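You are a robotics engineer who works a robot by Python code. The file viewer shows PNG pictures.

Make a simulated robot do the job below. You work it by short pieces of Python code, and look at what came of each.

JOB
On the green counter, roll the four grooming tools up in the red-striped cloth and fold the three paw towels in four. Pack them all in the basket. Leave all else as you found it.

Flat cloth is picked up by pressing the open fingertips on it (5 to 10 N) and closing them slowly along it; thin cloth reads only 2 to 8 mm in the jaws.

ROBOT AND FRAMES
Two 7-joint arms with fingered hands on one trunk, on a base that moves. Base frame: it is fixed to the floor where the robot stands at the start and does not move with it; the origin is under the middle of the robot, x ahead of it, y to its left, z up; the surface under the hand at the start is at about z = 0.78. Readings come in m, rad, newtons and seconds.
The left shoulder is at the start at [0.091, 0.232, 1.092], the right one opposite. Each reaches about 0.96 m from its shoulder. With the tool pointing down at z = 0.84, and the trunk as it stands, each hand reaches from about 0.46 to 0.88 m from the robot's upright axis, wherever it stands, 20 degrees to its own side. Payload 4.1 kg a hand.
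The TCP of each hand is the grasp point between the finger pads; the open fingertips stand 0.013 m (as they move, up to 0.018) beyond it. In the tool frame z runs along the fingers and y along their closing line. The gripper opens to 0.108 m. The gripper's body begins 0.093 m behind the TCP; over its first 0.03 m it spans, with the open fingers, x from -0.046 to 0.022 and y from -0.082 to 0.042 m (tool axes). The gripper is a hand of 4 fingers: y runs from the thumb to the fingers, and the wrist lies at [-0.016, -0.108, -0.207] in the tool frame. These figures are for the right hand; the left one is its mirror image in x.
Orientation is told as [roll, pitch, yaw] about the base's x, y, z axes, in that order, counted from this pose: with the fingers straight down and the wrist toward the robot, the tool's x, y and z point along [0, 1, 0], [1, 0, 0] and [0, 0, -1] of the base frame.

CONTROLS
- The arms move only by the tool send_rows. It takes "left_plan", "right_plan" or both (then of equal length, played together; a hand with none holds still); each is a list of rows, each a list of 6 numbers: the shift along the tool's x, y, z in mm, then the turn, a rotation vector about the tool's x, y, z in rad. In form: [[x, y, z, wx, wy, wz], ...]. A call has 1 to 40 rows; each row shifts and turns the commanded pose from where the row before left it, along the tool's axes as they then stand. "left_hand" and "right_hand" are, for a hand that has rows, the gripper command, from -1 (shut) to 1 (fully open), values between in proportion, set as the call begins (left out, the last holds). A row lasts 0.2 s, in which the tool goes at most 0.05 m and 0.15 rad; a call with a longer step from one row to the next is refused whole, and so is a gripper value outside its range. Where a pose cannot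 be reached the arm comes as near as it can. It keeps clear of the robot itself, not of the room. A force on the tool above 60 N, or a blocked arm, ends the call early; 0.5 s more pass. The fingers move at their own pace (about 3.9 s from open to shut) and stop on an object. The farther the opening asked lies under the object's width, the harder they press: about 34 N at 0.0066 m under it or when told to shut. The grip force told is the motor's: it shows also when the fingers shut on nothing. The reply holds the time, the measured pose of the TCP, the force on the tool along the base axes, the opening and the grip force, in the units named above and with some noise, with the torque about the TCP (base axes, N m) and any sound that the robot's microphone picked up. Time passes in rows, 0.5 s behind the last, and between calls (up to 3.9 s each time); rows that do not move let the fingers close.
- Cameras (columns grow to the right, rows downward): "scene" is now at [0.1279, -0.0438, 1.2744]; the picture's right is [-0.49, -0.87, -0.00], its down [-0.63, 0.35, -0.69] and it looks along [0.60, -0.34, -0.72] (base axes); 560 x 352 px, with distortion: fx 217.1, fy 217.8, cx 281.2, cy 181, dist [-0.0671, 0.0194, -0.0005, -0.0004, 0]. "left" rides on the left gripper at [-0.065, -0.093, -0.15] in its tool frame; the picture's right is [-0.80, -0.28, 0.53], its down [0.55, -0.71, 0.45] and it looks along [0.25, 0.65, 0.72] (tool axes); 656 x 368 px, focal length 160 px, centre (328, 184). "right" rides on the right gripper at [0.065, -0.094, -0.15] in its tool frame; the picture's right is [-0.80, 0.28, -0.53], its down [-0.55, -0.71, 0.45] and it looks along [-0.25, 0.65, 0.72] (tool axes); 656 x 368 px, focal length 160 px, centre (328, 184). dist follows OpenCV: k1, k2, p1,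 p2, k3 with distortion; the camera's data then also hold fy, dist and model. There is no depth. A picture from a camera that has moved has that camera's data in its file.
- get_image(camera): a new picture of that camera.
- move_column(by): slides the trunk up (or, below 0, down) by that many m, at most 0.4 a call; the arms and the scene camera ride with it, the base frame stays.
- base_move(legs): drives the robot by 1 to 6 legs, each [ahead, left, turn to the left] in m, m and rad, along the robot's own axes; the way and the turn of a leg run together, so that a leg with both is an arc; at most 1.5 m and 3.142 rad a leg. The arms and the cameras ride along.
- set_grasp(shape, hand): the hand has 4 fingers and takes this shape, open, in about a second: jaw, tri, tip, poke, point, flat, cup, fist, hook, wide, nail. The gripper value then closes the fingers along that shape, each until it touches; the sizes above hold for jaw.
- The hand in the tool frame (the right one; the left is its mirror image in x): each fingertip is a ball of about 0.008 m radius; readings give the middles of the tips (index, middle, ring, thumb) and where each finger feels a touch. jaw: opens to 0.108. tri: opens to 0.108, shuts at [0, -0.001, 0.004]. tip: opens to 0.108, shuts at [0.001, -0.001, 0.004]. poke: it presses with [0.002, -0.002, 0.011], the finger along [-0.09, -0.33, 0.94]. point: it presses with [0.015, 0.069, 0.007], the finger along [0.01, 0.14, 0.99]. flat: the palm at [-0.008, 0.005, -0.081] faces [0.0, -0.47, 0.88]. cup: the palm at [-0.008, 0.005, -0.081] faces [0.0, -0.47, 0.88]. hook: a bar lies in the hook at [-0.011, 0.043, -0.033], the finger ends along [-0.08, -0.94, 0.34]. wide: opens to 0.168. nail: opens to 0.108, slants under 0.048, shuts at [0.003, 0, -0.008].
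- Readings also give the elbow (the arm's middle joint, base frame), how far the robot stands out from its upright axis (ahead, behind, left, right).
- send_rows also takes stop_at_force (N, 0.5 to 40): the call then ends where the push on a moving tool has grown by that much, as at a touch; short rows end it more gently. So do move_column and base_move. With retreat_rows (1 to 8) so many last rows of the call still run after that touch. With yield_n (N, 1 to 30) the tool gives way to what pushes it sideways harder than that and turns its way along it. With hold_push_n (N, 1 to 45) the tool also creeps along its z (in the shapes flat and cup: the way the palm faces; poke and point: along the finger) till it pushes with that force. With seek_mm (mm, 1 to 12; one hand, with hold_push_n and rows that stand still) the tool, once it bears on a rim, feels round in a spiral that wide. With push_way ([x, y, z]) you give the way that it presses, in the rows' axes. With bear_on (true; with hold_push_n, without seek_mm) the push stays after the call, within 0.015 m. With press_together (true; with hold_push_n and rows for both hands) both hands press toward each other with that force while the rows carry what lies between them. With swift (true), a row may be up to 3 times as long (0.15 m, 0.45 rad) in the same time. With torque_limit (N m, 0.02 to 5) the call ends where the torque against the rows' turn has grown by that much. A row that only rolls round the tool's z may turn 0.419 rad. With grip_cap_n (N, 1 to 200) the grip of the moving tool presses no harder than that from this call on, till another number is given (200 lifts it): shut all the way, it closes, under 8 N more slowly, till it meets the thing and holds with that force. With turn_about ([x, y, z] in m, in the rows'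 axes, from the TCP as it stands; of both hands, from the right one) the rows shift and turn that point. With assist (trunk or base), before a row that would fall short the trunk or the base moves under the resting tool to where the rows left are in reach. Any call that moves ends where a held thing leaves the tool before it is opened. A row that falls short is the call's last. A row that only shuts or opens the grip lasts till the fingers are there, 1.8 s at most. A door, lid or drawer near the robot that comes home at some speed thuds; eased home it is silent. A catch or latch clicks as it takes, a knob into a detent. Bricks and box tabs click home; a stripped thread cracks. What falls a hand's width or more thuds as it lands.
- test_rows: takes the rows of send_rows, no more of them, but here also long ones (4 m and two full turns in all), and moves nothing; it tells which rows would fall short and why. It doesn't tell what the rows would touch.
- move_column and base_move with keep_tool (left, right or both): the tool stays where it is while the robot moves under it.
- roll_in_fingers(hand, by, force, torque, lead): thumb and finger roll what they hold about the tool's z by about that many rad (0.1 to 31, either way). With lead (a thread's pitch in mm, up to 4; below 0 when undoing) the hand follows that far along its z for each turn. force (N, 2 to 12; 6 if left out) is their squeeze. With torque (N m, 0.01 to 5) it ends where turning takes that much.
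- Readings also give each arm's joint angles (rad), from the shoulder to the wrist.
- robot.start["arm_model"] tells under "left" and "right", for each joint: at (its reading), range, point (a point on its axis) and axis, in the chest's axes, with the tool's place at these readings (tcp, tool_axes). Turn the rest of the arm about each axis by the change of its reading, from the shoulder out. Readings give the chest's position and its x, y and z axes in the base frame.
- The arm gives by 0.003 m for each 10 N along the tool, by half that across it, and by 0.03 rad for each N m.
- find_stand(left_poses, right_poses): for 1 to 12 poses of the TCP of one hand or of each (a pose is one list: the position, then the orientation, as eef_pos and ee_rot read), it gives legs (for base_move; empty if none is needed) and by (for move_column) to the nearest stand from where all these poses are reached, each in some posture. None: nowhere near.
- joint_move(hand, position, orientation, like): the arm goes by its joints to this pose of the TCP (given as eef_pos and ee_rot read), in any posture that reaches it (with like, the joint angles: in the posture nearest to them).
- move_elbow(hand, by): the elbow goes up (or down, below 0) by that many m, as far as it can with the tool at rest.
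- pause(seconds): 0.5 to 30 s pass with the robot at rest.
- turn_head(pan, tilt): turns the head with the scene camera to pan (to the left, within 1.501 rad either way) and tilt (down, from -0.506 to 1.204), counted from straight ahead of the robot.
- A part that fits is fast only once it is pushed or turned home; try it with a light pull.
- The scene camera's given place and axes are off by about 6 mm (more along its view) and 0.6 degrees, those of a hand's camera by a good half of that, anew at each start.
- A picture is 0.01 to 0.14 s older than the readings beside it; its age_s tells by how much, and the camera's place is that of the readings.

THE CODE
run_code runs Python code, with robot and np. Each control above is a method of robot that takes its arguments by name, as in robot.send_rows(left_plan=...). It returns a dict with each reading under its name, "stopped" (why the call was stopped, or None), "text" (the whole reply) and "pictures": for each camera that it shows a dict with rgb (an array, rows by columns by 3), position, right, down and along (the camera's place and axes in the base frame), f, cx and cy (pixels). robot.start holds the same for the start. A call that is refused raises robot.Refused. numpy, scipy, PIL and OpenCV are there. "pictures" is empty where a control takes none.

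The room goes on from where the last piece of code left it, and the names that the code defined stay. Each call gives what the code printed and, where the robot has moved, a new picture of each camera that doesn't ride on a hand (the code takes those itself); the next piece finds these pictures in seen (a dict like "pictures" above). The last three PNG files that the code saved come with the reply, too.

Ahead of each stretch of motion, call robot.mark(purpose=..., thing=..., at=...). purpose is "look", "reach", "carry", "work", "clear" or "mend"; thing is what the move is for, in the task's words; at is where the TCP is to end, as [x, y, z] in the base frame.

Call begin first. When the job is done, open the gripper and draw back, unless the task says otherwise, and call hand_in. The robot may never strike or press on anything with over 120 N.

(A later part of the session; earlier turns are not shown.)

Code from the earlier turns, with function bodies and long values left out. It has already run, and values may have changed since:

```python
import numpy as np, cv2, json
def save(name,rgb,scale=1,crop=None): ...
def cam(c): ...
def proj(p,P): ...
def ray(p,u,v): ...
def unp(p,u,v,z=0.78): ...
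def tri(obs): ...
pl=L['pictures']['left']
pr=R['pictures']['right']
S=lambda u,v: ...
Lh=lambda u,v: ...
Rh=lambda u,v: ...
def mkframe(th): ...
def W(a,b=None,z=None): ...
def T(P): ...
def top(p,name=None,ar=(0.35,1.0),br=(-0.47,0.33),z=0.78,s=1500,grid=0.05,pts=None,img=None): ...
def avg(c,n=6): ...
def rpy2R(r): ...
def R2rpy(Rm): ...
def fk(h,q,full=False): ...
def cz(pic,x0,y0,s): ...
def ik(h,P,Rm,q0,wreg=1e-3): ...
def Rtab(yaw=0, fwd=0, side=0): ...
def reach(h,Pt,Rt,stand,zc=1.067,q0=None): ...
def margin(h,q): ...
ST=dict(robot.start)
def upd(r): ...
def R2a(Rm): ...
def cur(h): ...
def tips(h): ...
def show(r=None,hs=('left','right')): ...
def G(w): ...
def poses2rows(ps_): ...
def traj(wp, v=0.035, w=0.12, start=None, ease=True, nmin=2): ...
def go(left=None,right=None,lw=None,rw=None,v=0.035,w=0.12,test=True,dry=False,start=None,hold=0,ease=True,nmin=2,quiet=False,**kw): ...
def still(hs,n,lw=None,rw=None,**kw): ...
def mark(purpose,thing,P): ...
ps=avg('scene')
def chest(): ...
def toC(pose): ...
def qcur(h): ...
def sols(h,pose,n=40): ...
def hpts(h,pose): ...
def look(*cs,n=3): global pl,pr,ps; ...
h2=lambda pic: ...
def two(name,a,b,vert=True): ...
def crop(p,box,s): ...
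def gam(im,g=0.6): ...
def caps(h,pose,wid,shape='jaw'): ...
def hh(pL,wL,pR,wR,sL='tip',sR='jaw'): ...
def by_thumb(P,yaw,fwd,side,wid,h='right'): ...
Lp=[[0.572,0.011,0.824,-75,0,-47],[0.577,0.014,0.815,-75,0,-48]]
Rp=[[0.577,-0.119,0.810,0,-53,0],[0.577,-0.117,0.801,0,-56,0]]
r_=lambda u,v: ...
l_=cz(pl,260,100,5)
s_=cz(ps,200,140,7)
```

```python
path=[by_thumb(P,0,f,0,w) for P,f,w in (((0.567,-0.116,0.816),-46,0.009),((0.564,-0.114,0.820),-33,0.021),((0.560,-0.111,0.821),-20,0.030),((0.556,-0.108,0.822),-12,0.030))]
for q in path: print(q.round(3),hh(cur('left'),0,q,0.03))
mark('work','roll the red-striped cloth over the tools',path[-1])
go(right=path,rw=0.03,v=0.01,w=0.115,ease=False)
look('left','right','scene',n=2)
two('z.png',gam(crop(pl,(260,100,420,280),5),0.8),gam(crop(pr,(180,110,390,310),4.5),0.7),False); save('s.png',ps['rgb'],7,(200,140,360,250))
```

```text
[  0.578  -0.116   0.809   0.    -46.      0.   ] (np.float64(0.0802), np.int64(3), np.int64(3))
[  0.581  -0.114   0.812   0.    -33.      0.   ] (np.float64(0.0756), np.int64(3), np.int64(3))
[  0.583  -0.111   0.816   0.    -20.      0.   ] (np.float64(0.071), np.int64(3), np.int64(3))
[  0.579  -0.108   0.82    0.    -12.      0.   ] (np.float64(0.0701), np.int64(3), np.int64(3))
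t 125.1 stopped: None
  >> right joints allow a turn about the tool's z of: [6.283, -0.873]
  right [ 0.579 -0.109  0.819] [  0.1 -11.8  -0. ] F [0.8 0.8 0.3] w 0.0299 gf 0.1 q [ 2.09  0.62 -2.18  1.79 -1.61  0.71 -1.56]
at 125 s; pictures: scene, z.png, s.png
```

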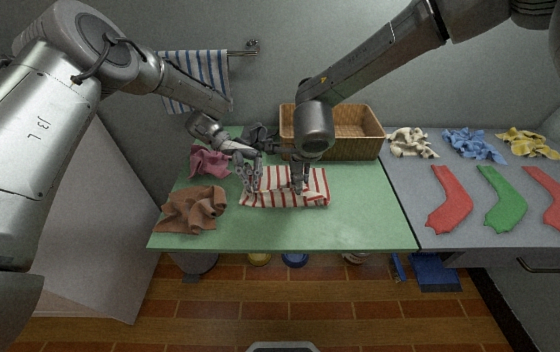

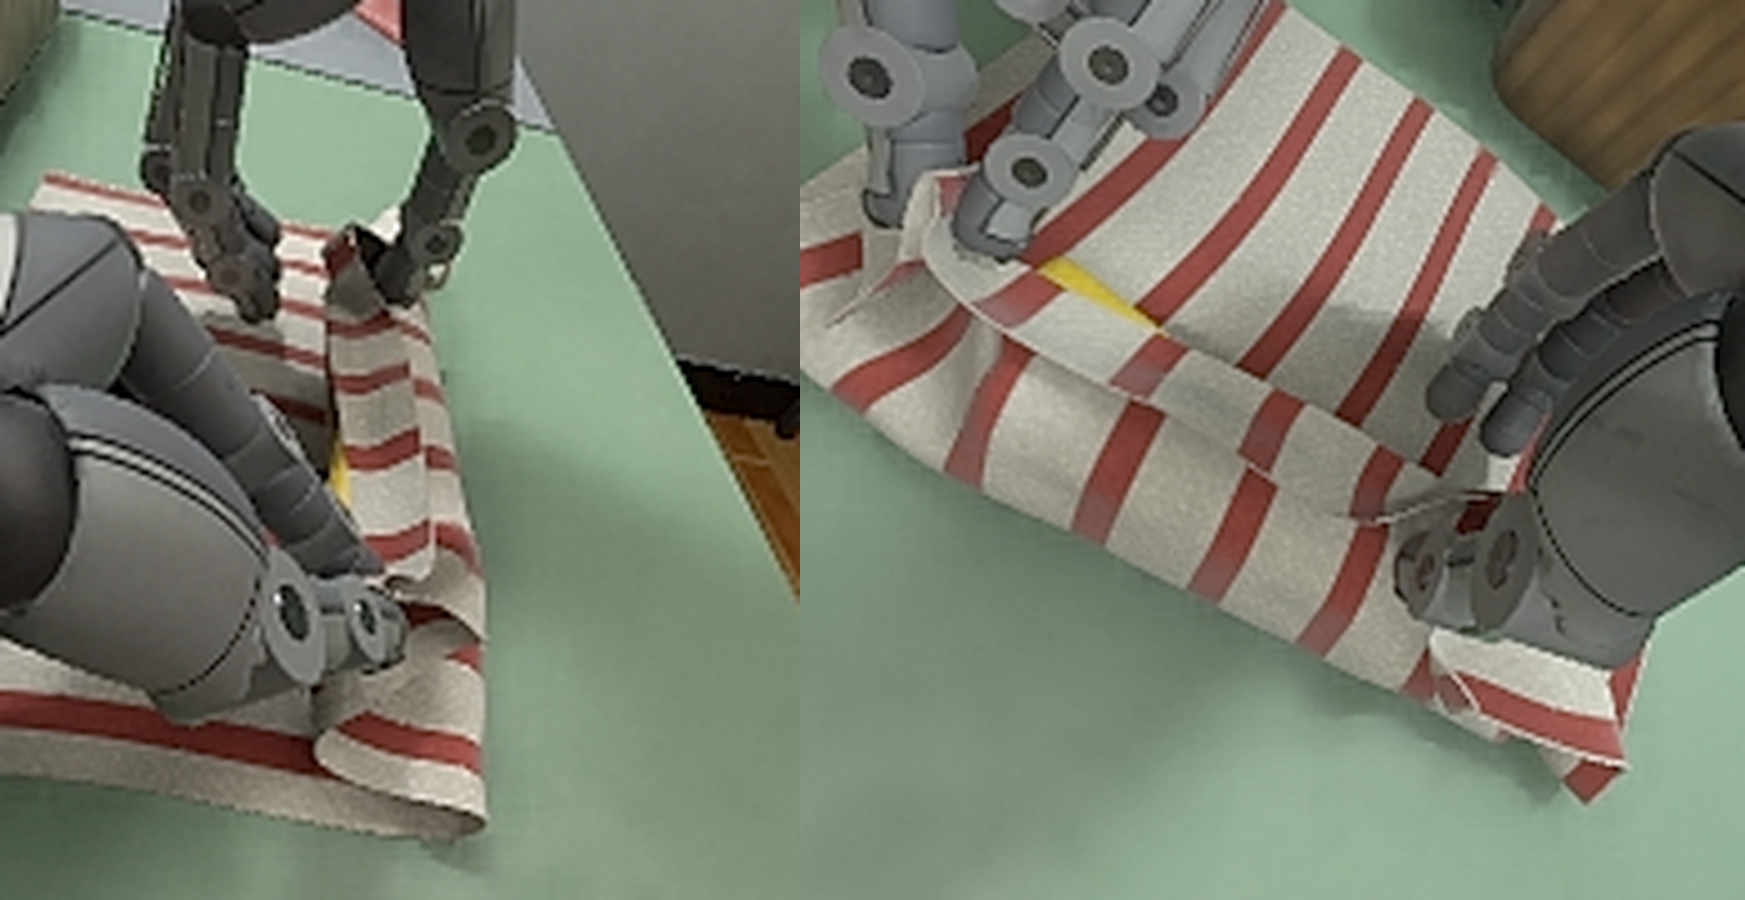

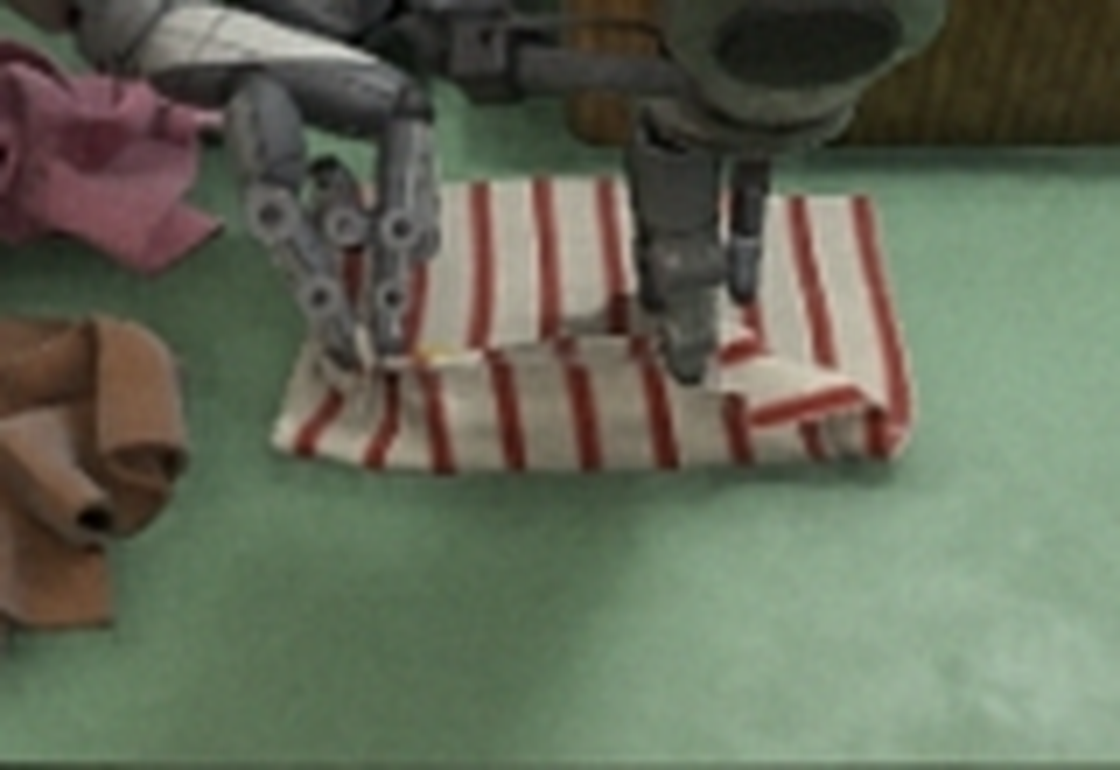

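```python
path=[by_thumb(P,0,f,0,0.03) for P,f in (((0.572,-0.112,0.821),-6),((0.585,-0.117,0.814),0),((0.589,-0.119,0.800),4))]
mark('work','roll the red-striped cloth over the tools',path[-1])
go(right=path,v=0.008,w=0.1)
look('left','right','scene',n=2)
two('z.png',gam(crop(pl,(260,100,420,280),5),0.8),gam(crop(pr,(180,110,390,310),4.5),0.7),False); save('s.png',ps['rgb'],7,(200,140,360,250))
```

```text
t 127.2 stopped: None
  >> right joints allow a turn about the tool's z of: [6.283, -2.618]
  right [ 0.612 -0.118  0.804] [-0.2  3.9  0.2] F [-0.3  1.8  1.3] w 0.0299 gf 0.0 q [ 2.09  0.55 -2.2   1.89 -2.13  0.82 -1.03]
at 127 s; pictures: scene, z.png, s.png
```

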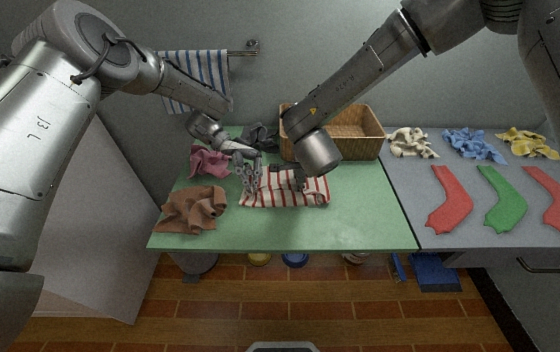

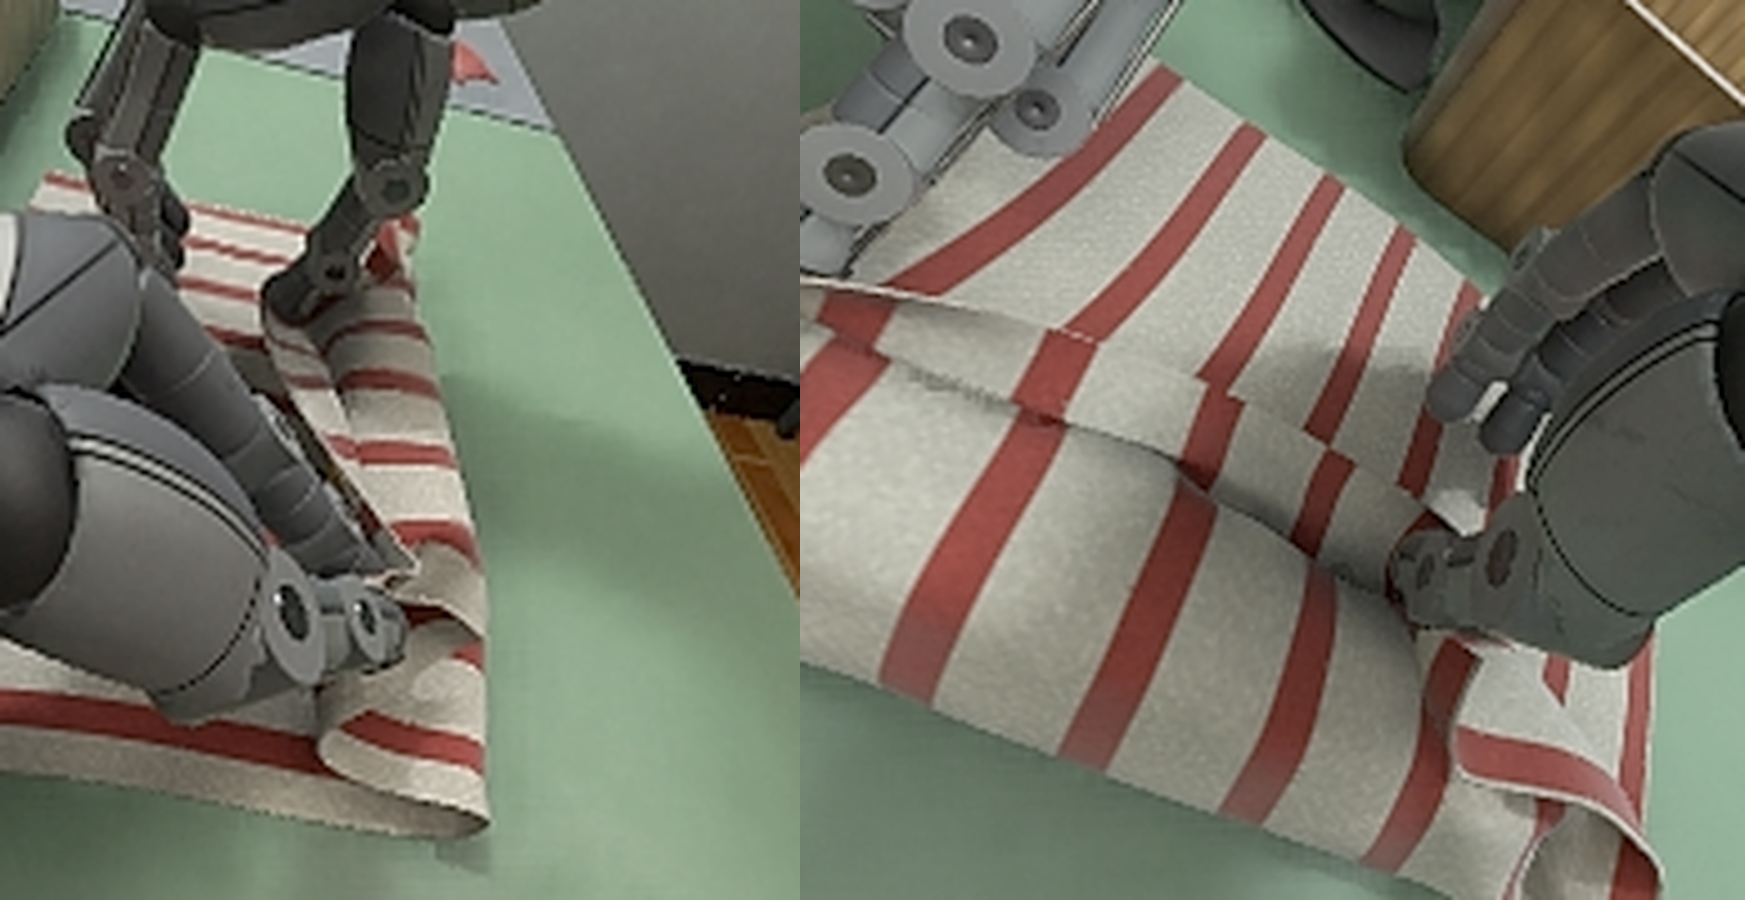

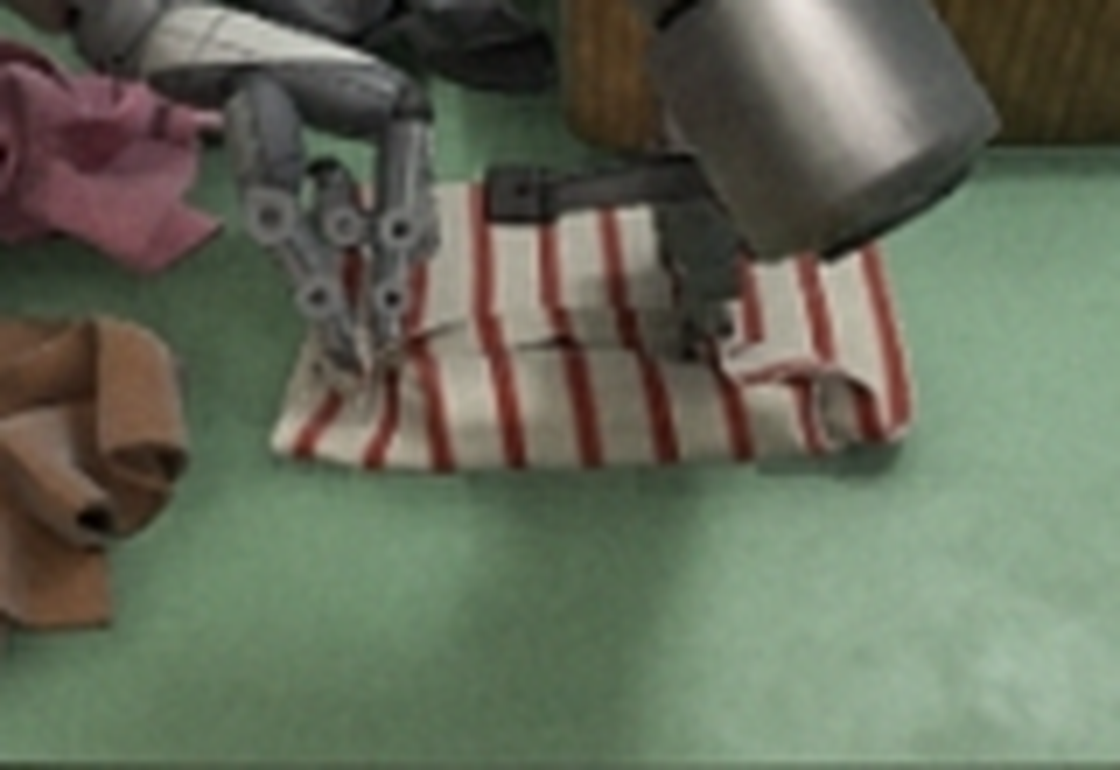

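```python
Lp=[[0.581,0.020,0.815,-75,0,-48],[0.586,0.028,0.816,-75,0,-48],[0.602,0.034,0.828,-72,0,-44],[0.605,0.035,0.85,-55,0,-34]]
mark('clear','red-striped cloth',Lp[-1])
go(left=Lp,lw=0.03,v=[0.003,0.004,0.008,0.015],w=0.12)
look('left','right','scene',n=2)
two('z.png',gam(crop(pl,(260,100,440,300),4.5),0.8),gam(crop(pr,(60,110,390,330),3.2),0.7),False); save('s.png',ps['rgb'],7,(200,140,360,250))
```

```text
t 130.2 stopped: None
  >> left joints allow a turn about the tool's z of: [1.571, -0.698]
  left [0.605 0.035 0.85 ] [-55.1  -0.2 -33.8] F [ 0.5 -2.9 -2.5] w 0.0317 gf 0.0 q [ 2.06  0.68 -2.56  1.47 -2.51 -0.85 -1.24]
at 130 s; pictures: scene, z.png, s.png
```

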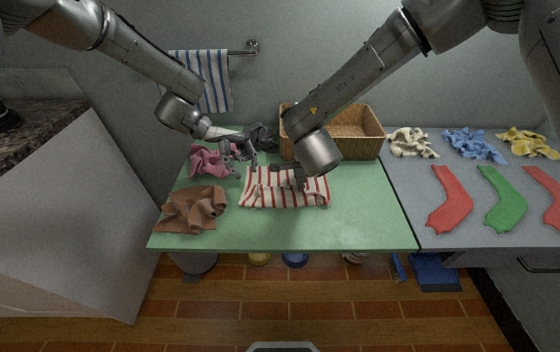

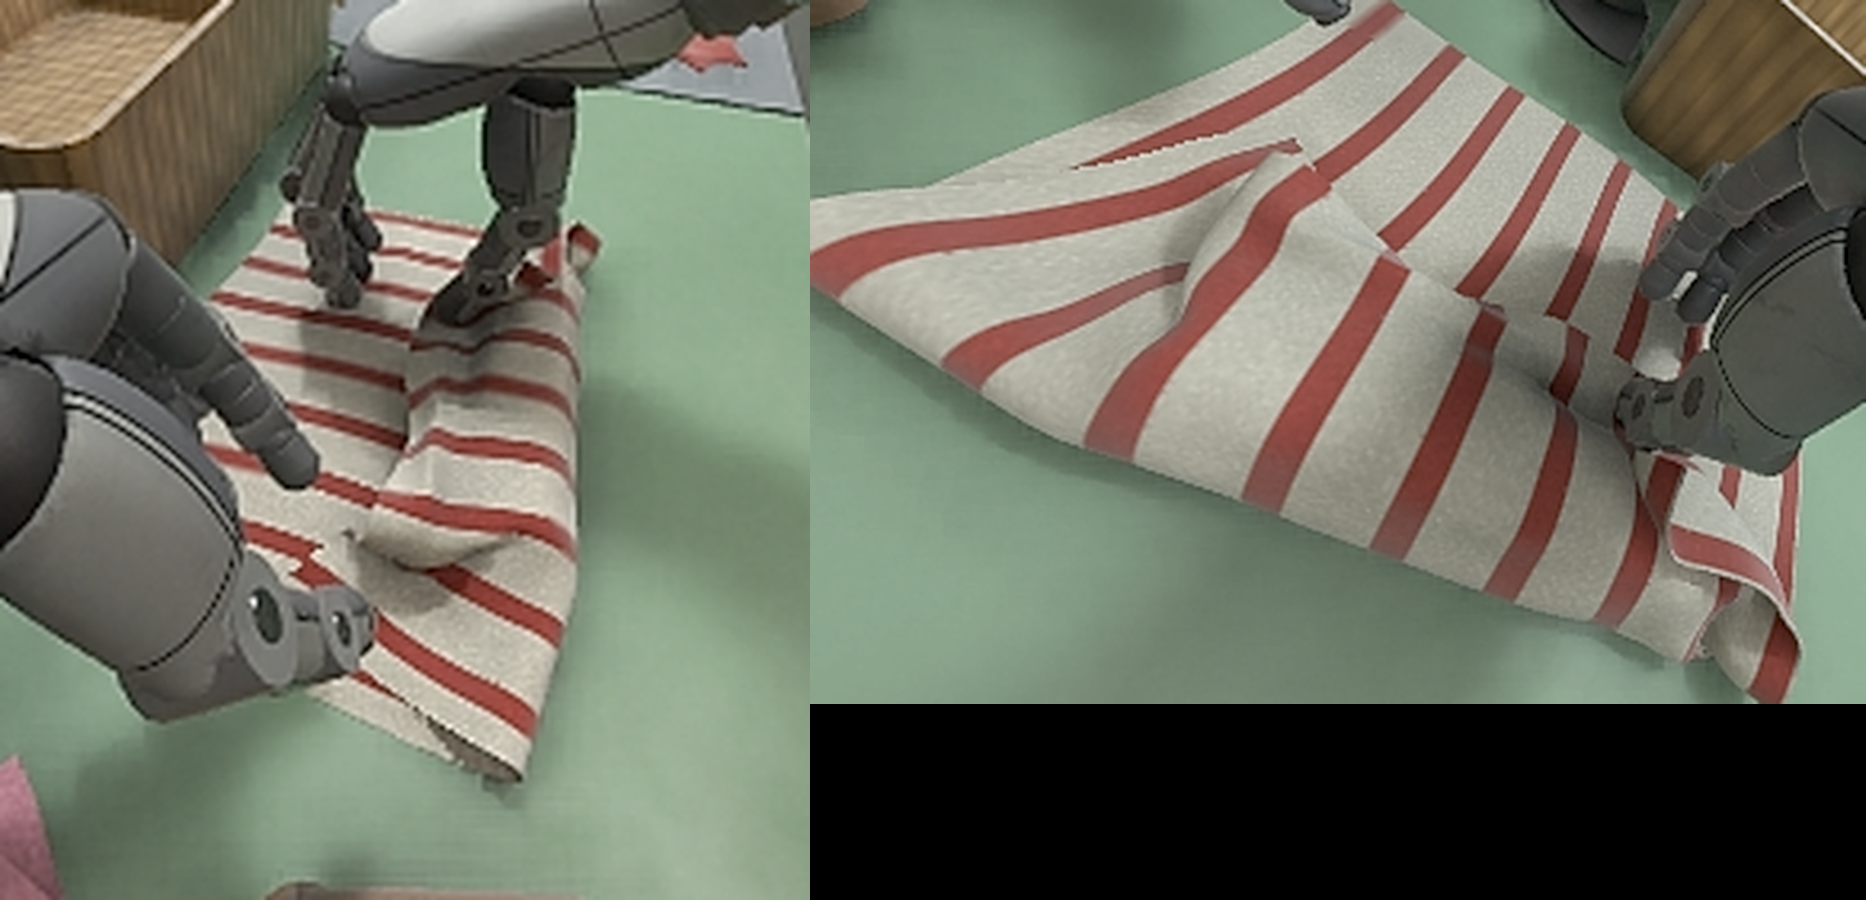

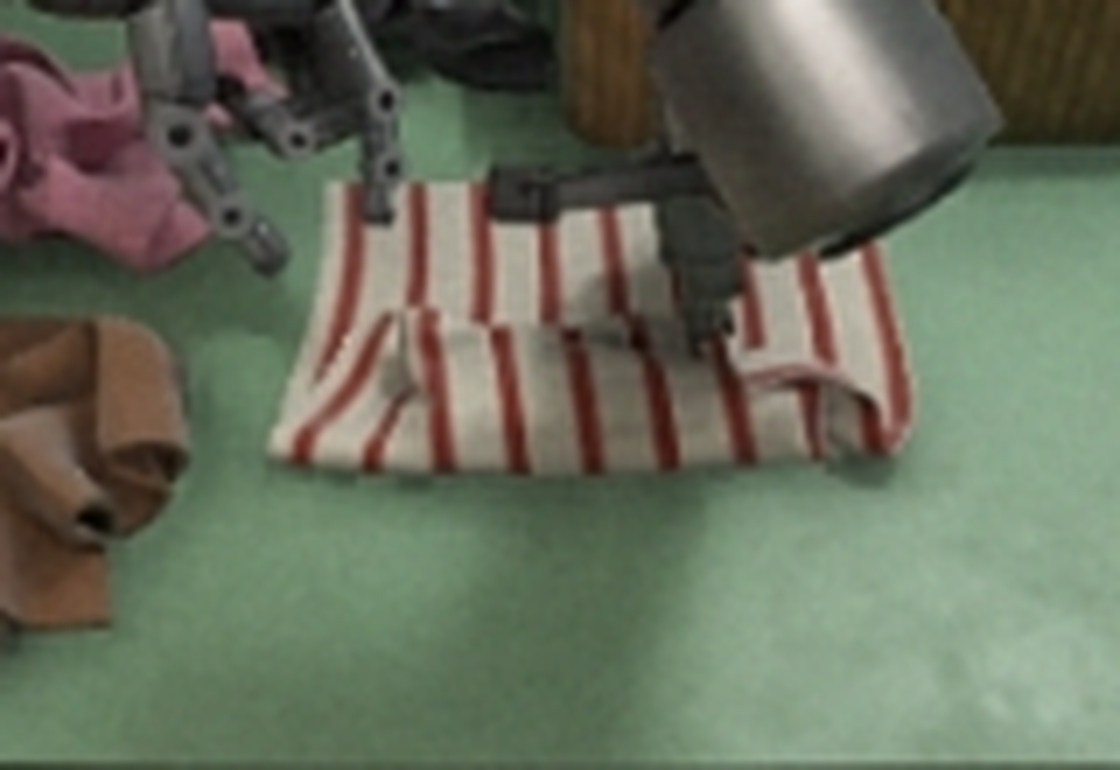

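```python
Lc=[0.551,-0.016,0.85,0,0,-15]
Rq=by_thumb((0.589,-0.119,0.801),0,4,15,0.03)
print(hh(Lc,0.108,Rq,0.03,'jaw'),hh([0.551,-0.016,0.797,0,0,-15],0.06,Rq,0.03,'jaw'))
mark('reach','roll of red-striped cloth',(0.551,-0.016,0.80))
go(left=[[0.58,0.015,0.86,-28,0,-22],Lc],right=[by_thumb((0.589,-0.119,0.8005),0,4,8,0.03),Rq],v=0.02,w=0.125,lw=0.06)
r=upd(robot.set_grasp(shape='jaw',hand='left'))
go(left=[[0.551,-0.016,0.826,0,0,-15]],lw=0.06,v=0.003,ease=False)
look('left','right','scene',n=2)
two('z.png',gam(crop(pl,(260,100,480,300),4),0.8),gam(crop(pr,(60,90,390,330),3.2),0.7),False)
top(ps,'t_s.png',ar=(0.46,0.72),br=(-0.24,0.10),s=3000,z=0.795,grid=0.02);
```

```text
(np.float64(0.0456), np.int64(17), np.int64(17)) (np.float64(0.0352), np.int64(17), np.int64(17))
t 132.8 stopped: None
  >> left joints allow a turn about the tool's z of: [2.967, -6.283] | right joints allow a turn about the tool's z of: [6.283, -2.967]
  left [ 0.551 -0.016  0.851] [  0.1  -0.1 -15.1] F [-0.4 -1.7 -1.6] w 0.0576 gf 0.1 q [ 2.03  0.85 -2.    2.13 -2.2   0.8  -1.  ]
  right [ 0.612 -0.12   0.805] [ 0.1  3.9 14.9] F [-1.1  1.  -0.2] w 0.0299 gf 0.0 q [ 1.98  0.74 -2.11  1.99 -2.39  0.73 -0.86]
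t 135.8 stopped: None
  >> left joints allow a turn about the tool's z of: [2.967, -6.283]
  left [ 0.551 -0.016  0.827] [  0.   -0.1 -15.1] F [-1.4 -1.7 -0.7] w 0.0608 gf 0.0 q [ 1.96  0.83 -1.99  2.14 -2.27  0.83 -0.96]
at 136 s; pictures: scene, z.png, t_s.png
```

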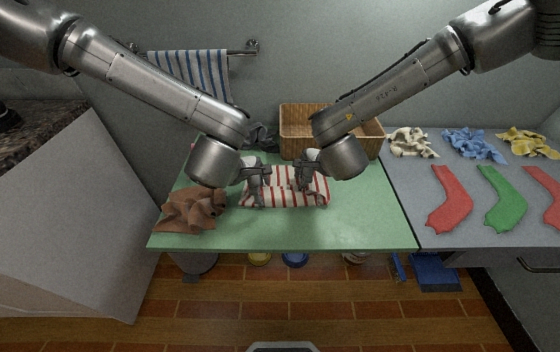

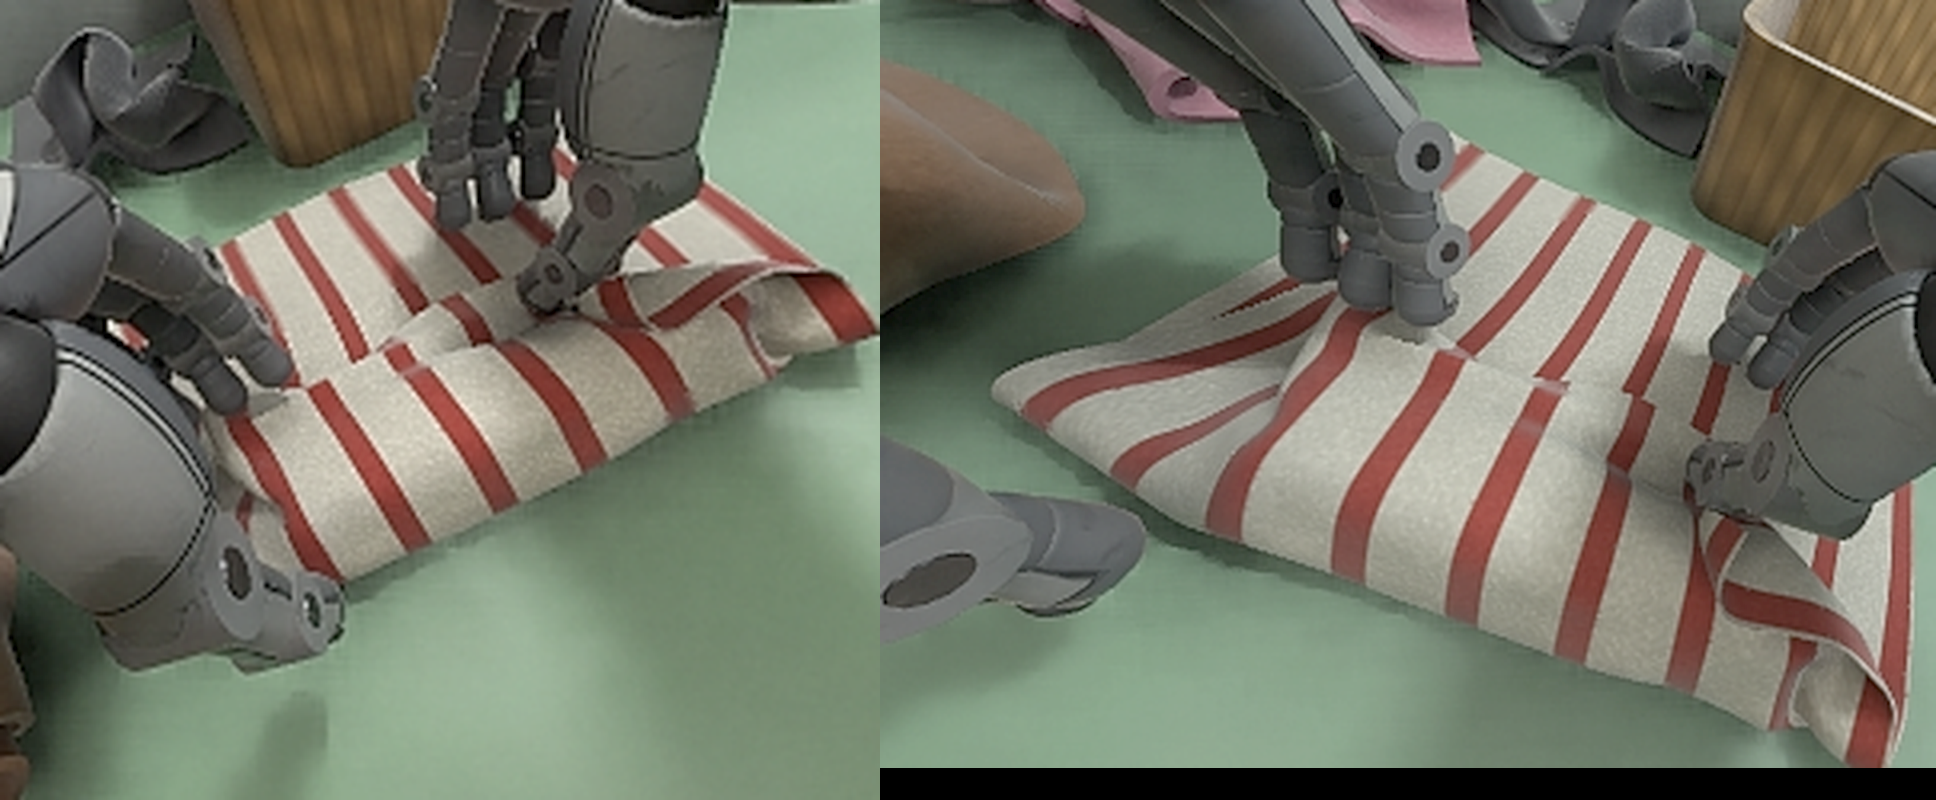

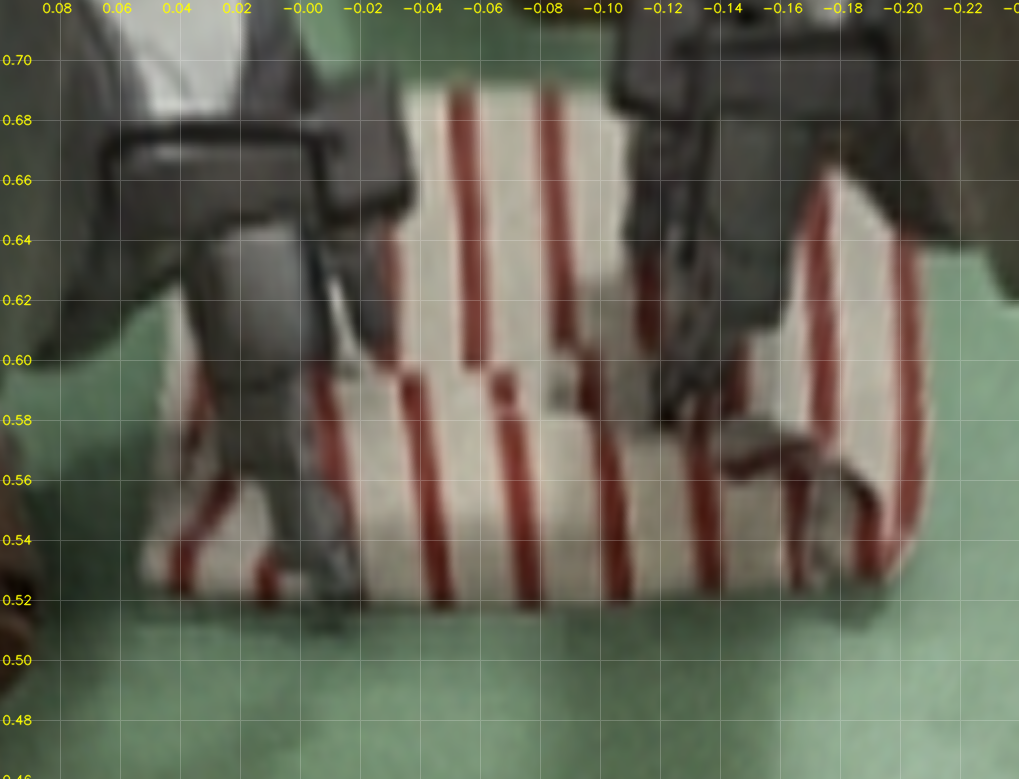

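```python
mark('reach','roll of red-striped cloth',(0.549,-0.02,0.7995))
go(left=[[0.550,-0.02,0.812,0,0,-15],[0.5495,-0.021,0.7995,0,0,-15]],v=0.005,stop_at_force=6,ease=False)
r=still(['left'],6,lw=0.0,grip_cap_n=7); print(ST['left_fingertips'])
look('left','right','scene',n=2)
two('z.png',gam(crop(pl,(260,100,480,300),4),0.8),gam(crop(pr,(60,90,390,330),3.2),0.7),False)
```

```text
t 137.6 stopped: None
  >> left joints allow a turn about the tool's z of: [2.967, -1.222]
  left [ 0.55  -0.02   0.799] [ -0.    0.3 -14.6] F [-0.4 -0.4  0.3] w 0.0608 gf 0.0 q [ 1.9   0.78 -1.99  2.13 -2.35  0.87 -0.9 ]
t 141.5 stopped: None
  >> left_mean force: [-0.18, -0.34, 1.28] | left_touch: [[-0.0088, 0.016, 0.0054], [0.0092, 0.0128, 0.0046], -, [-0.0003, -0.0058, -0.0009]] | right_mean force: [-0.63, 1.17, -0.22] | left joints allow a turn about the tool's z of: [2.967, -1.222]
  left [ 0.55  -0.02   0.799] [ -0.    0.3 -14.6] F [ 0.1 -0.3  1.8] w 0.0212 gf 7.4 q [ 1.91  0.78 -1.99  2.13 -2.35  0.87 -0.91]
[[-0.0083, 0.0217, 0.0041], [0.0088, 0.02, 0.0043], [0.0286, 0.0145, 0.0001], [-0.0007, -0.0131, 0.0024]]
at 141 s; pictures: scene, z.png
```

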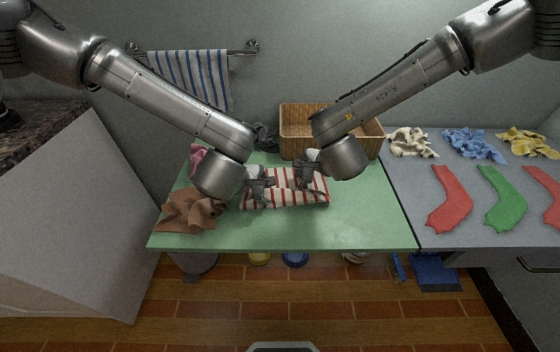

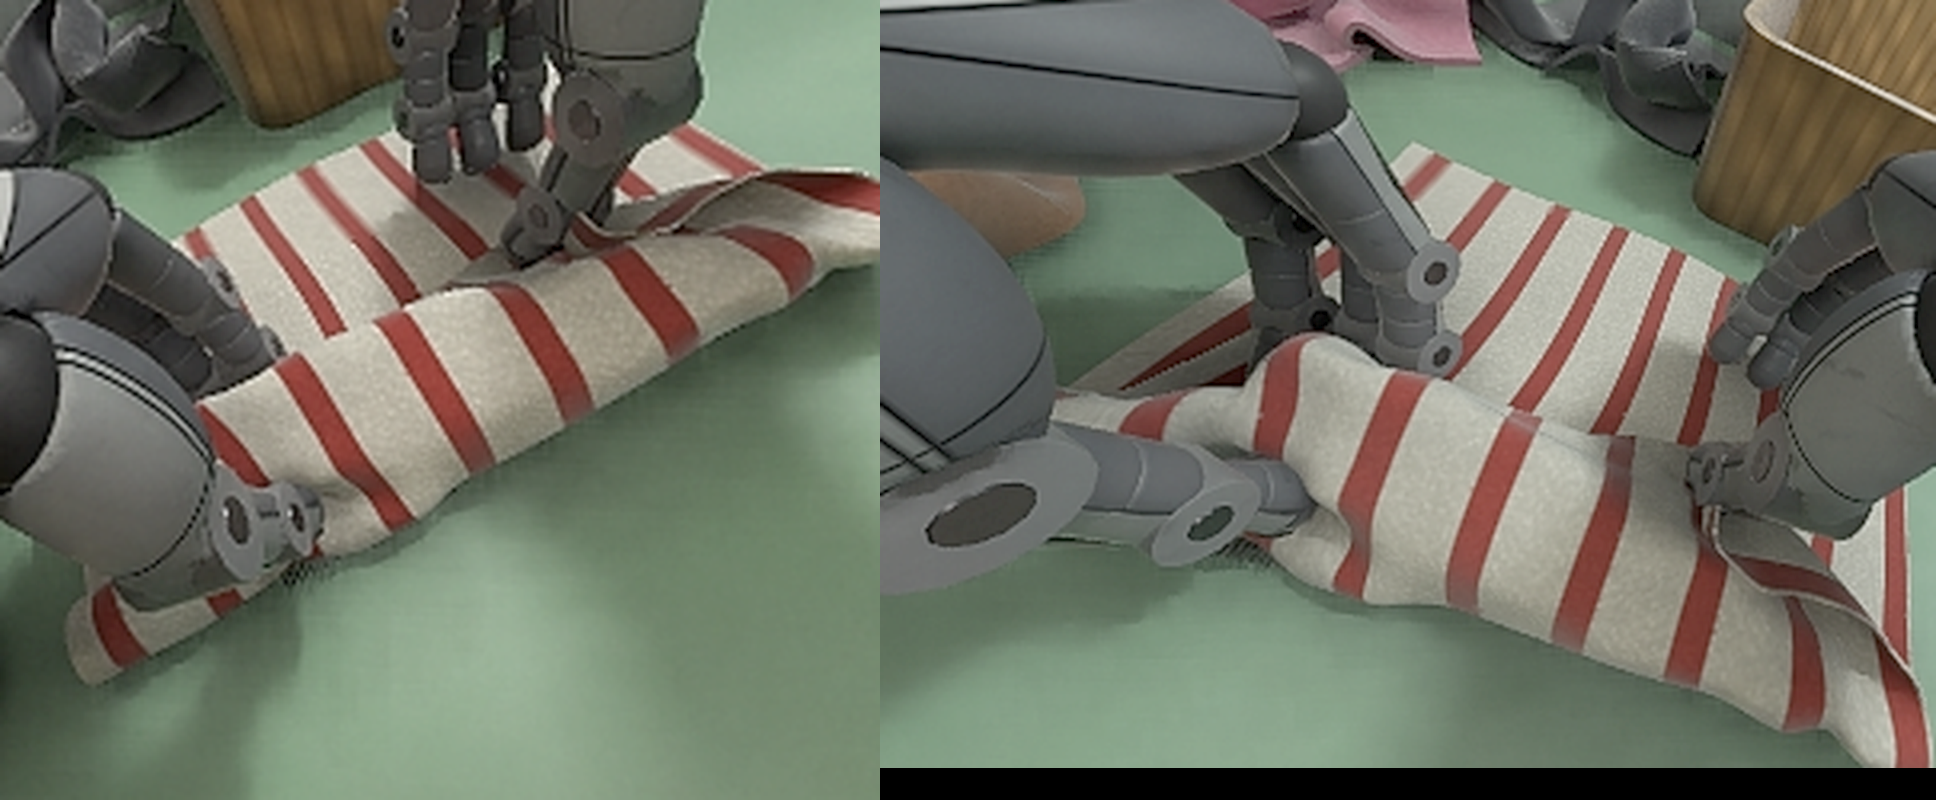

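```python
Rp=[[0.606,-0.119,0.822,0,3,14],[0.580,-0.117,0.832,2,2,14],[0.552,-0.116,0.826,4,2,14]]
for q in Rp+[[0.549,-0.116,0.799,4,2,14]]: print(hh(cur('left'),0.02,q,0.055,'jaw'))
mark('reach','roll of red-striped cloth',(0.549,-0.116,0.80))
go(right=Rp,rw=0.055,v=0.012)
look('left','right','scene',n=2)
two('z.png',gam(crop(pl,(260,70,520,300),3.5),0.8),gam(crop(pr,(100,90,430,330),3.2),0.7),False)
```

```text
(np.float64(0.0323), np.int64(17), np.int64(17))
(np.float64(0.0239), np.int64(17), np.int64(17))
(np.float64(0.0162), np.int64(17), np.int64(17))
(np.float64(0.0152), np.int64(17), np.int64(17))
t 143.6 stopped: None
  >> left_touch: [[-0.0077, 0.0142, 0.0066], [0.0085, 0.0147, 0.0053], -, [-0.0049, -0.0069, -0.0011]] | right joints allow a turn about the tool's z of: [6.283, -2.967]
  right [ 0.552 -0.116  0.826] [ 3.9  2.3 14.1] F [ 0.6 -2.2  1.7] w 0.054 gf 0.1 q [ 2.05  0.76 -2.1   2.15 -2.38  0.78 -0.84]
at 145 s; pictures: scene, z.png
```

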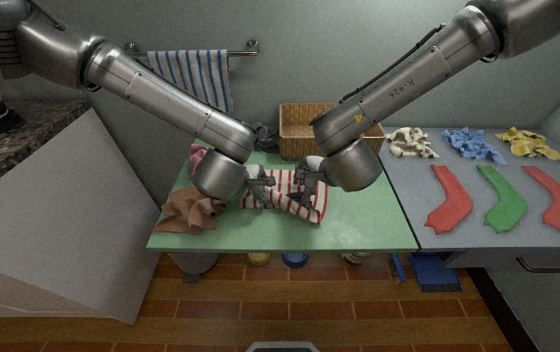

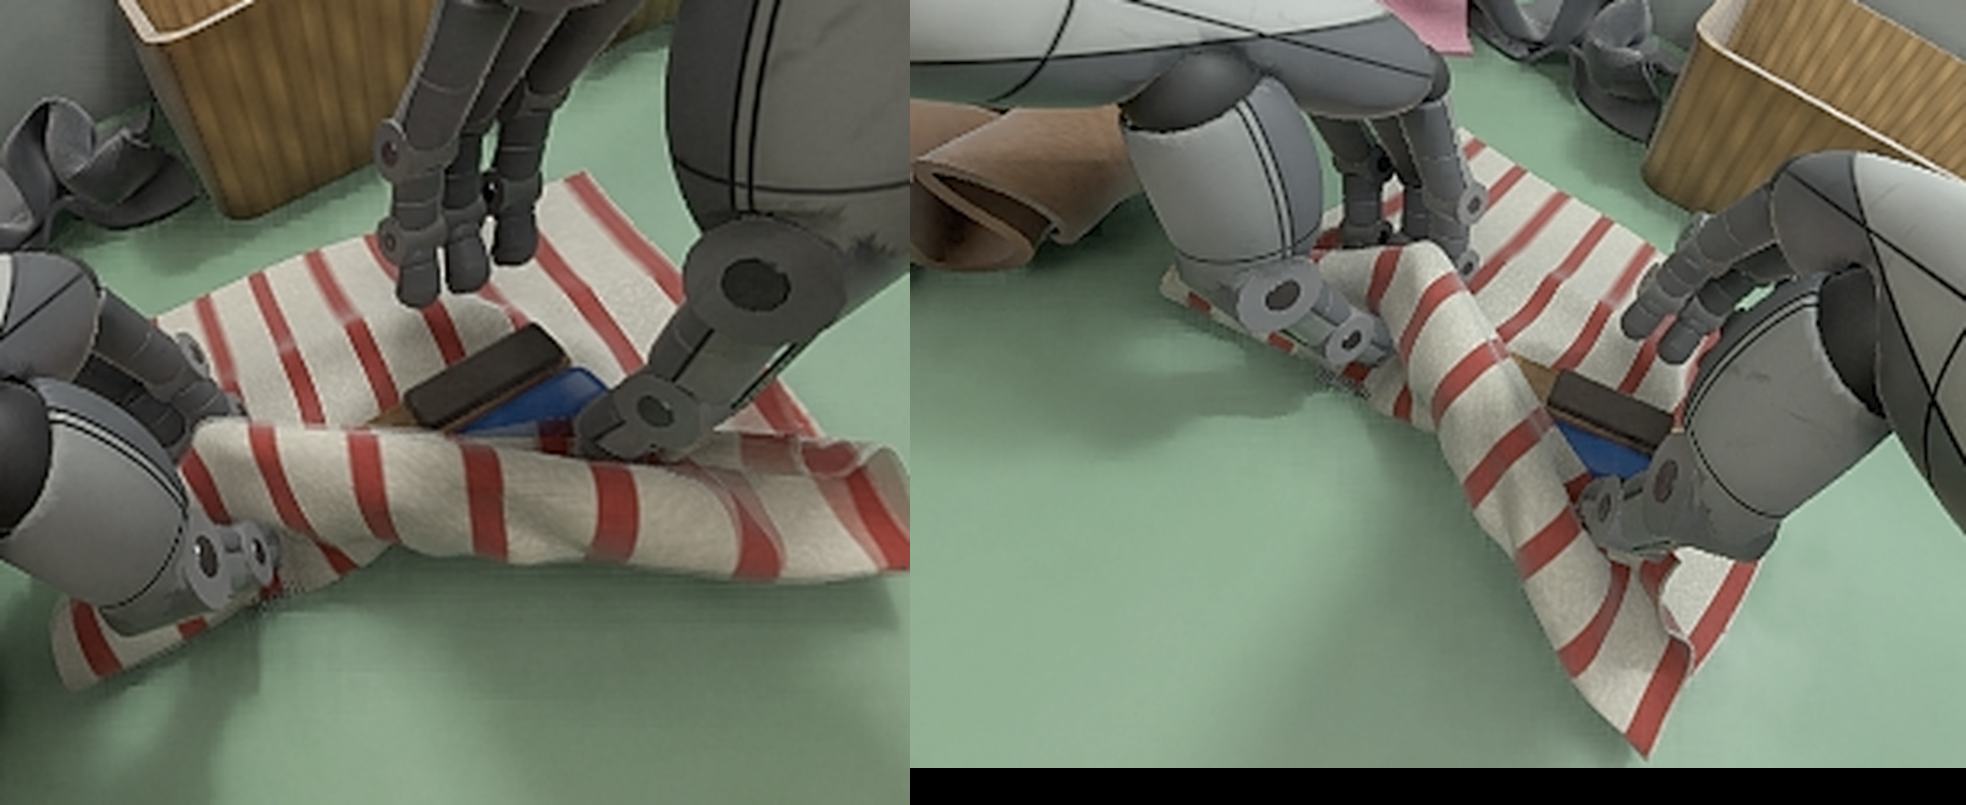

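```python
look('left','right','scene',n=4)
save('s.png',ps['rgb'],12,(235,165,340,235))
two('z.png',gam(crop(pl,(300,140,600,270),5),0.8),gam(crop(pr,(190,140,400,340),5),0.7))
r=upd(robot.pause(seconds=0.5)); show(r); print(ST['left_fingertips'])
```

```text
t 145.4 stopped: None
  >> left_mean force: [-0.13, -0.05, 4.74] | left_touch: [[-0.0087, 0.0143, 0.0075], [0.0087, 0.0129, 0.0046], -, [-0.0009, -0.0061, 0.0064]] | right_mean force: [-0.68, -2.07, 1.3]
  left [ 0.55  -0.02   0.801] [  0.    0.3 -14.7] F [-0.  -0.2  4.6] w 0.018 gf 4.6 q [ 1.91  0.78 -1.99  2.13 -2.35  0.87 -0.9 ]
  right [ 0.552 -0.116  0.826] [ 3.9  2.3 14. ] F [ 0.2 -2.1  1.3] w 0.0544 gf 0.0 q [ 2.05  0.76 -2.1   2.15 -2.38  0.78 -0.84]
[[-0.009, 0.0187, 0.0036], [0.0101, 0.0188, 0.0035], [0.0274, 0.0139, 0.0008], [-0.001, -0.0078, 0.0019]]
at 145 s; pictures: scene, s.png, z.png
```

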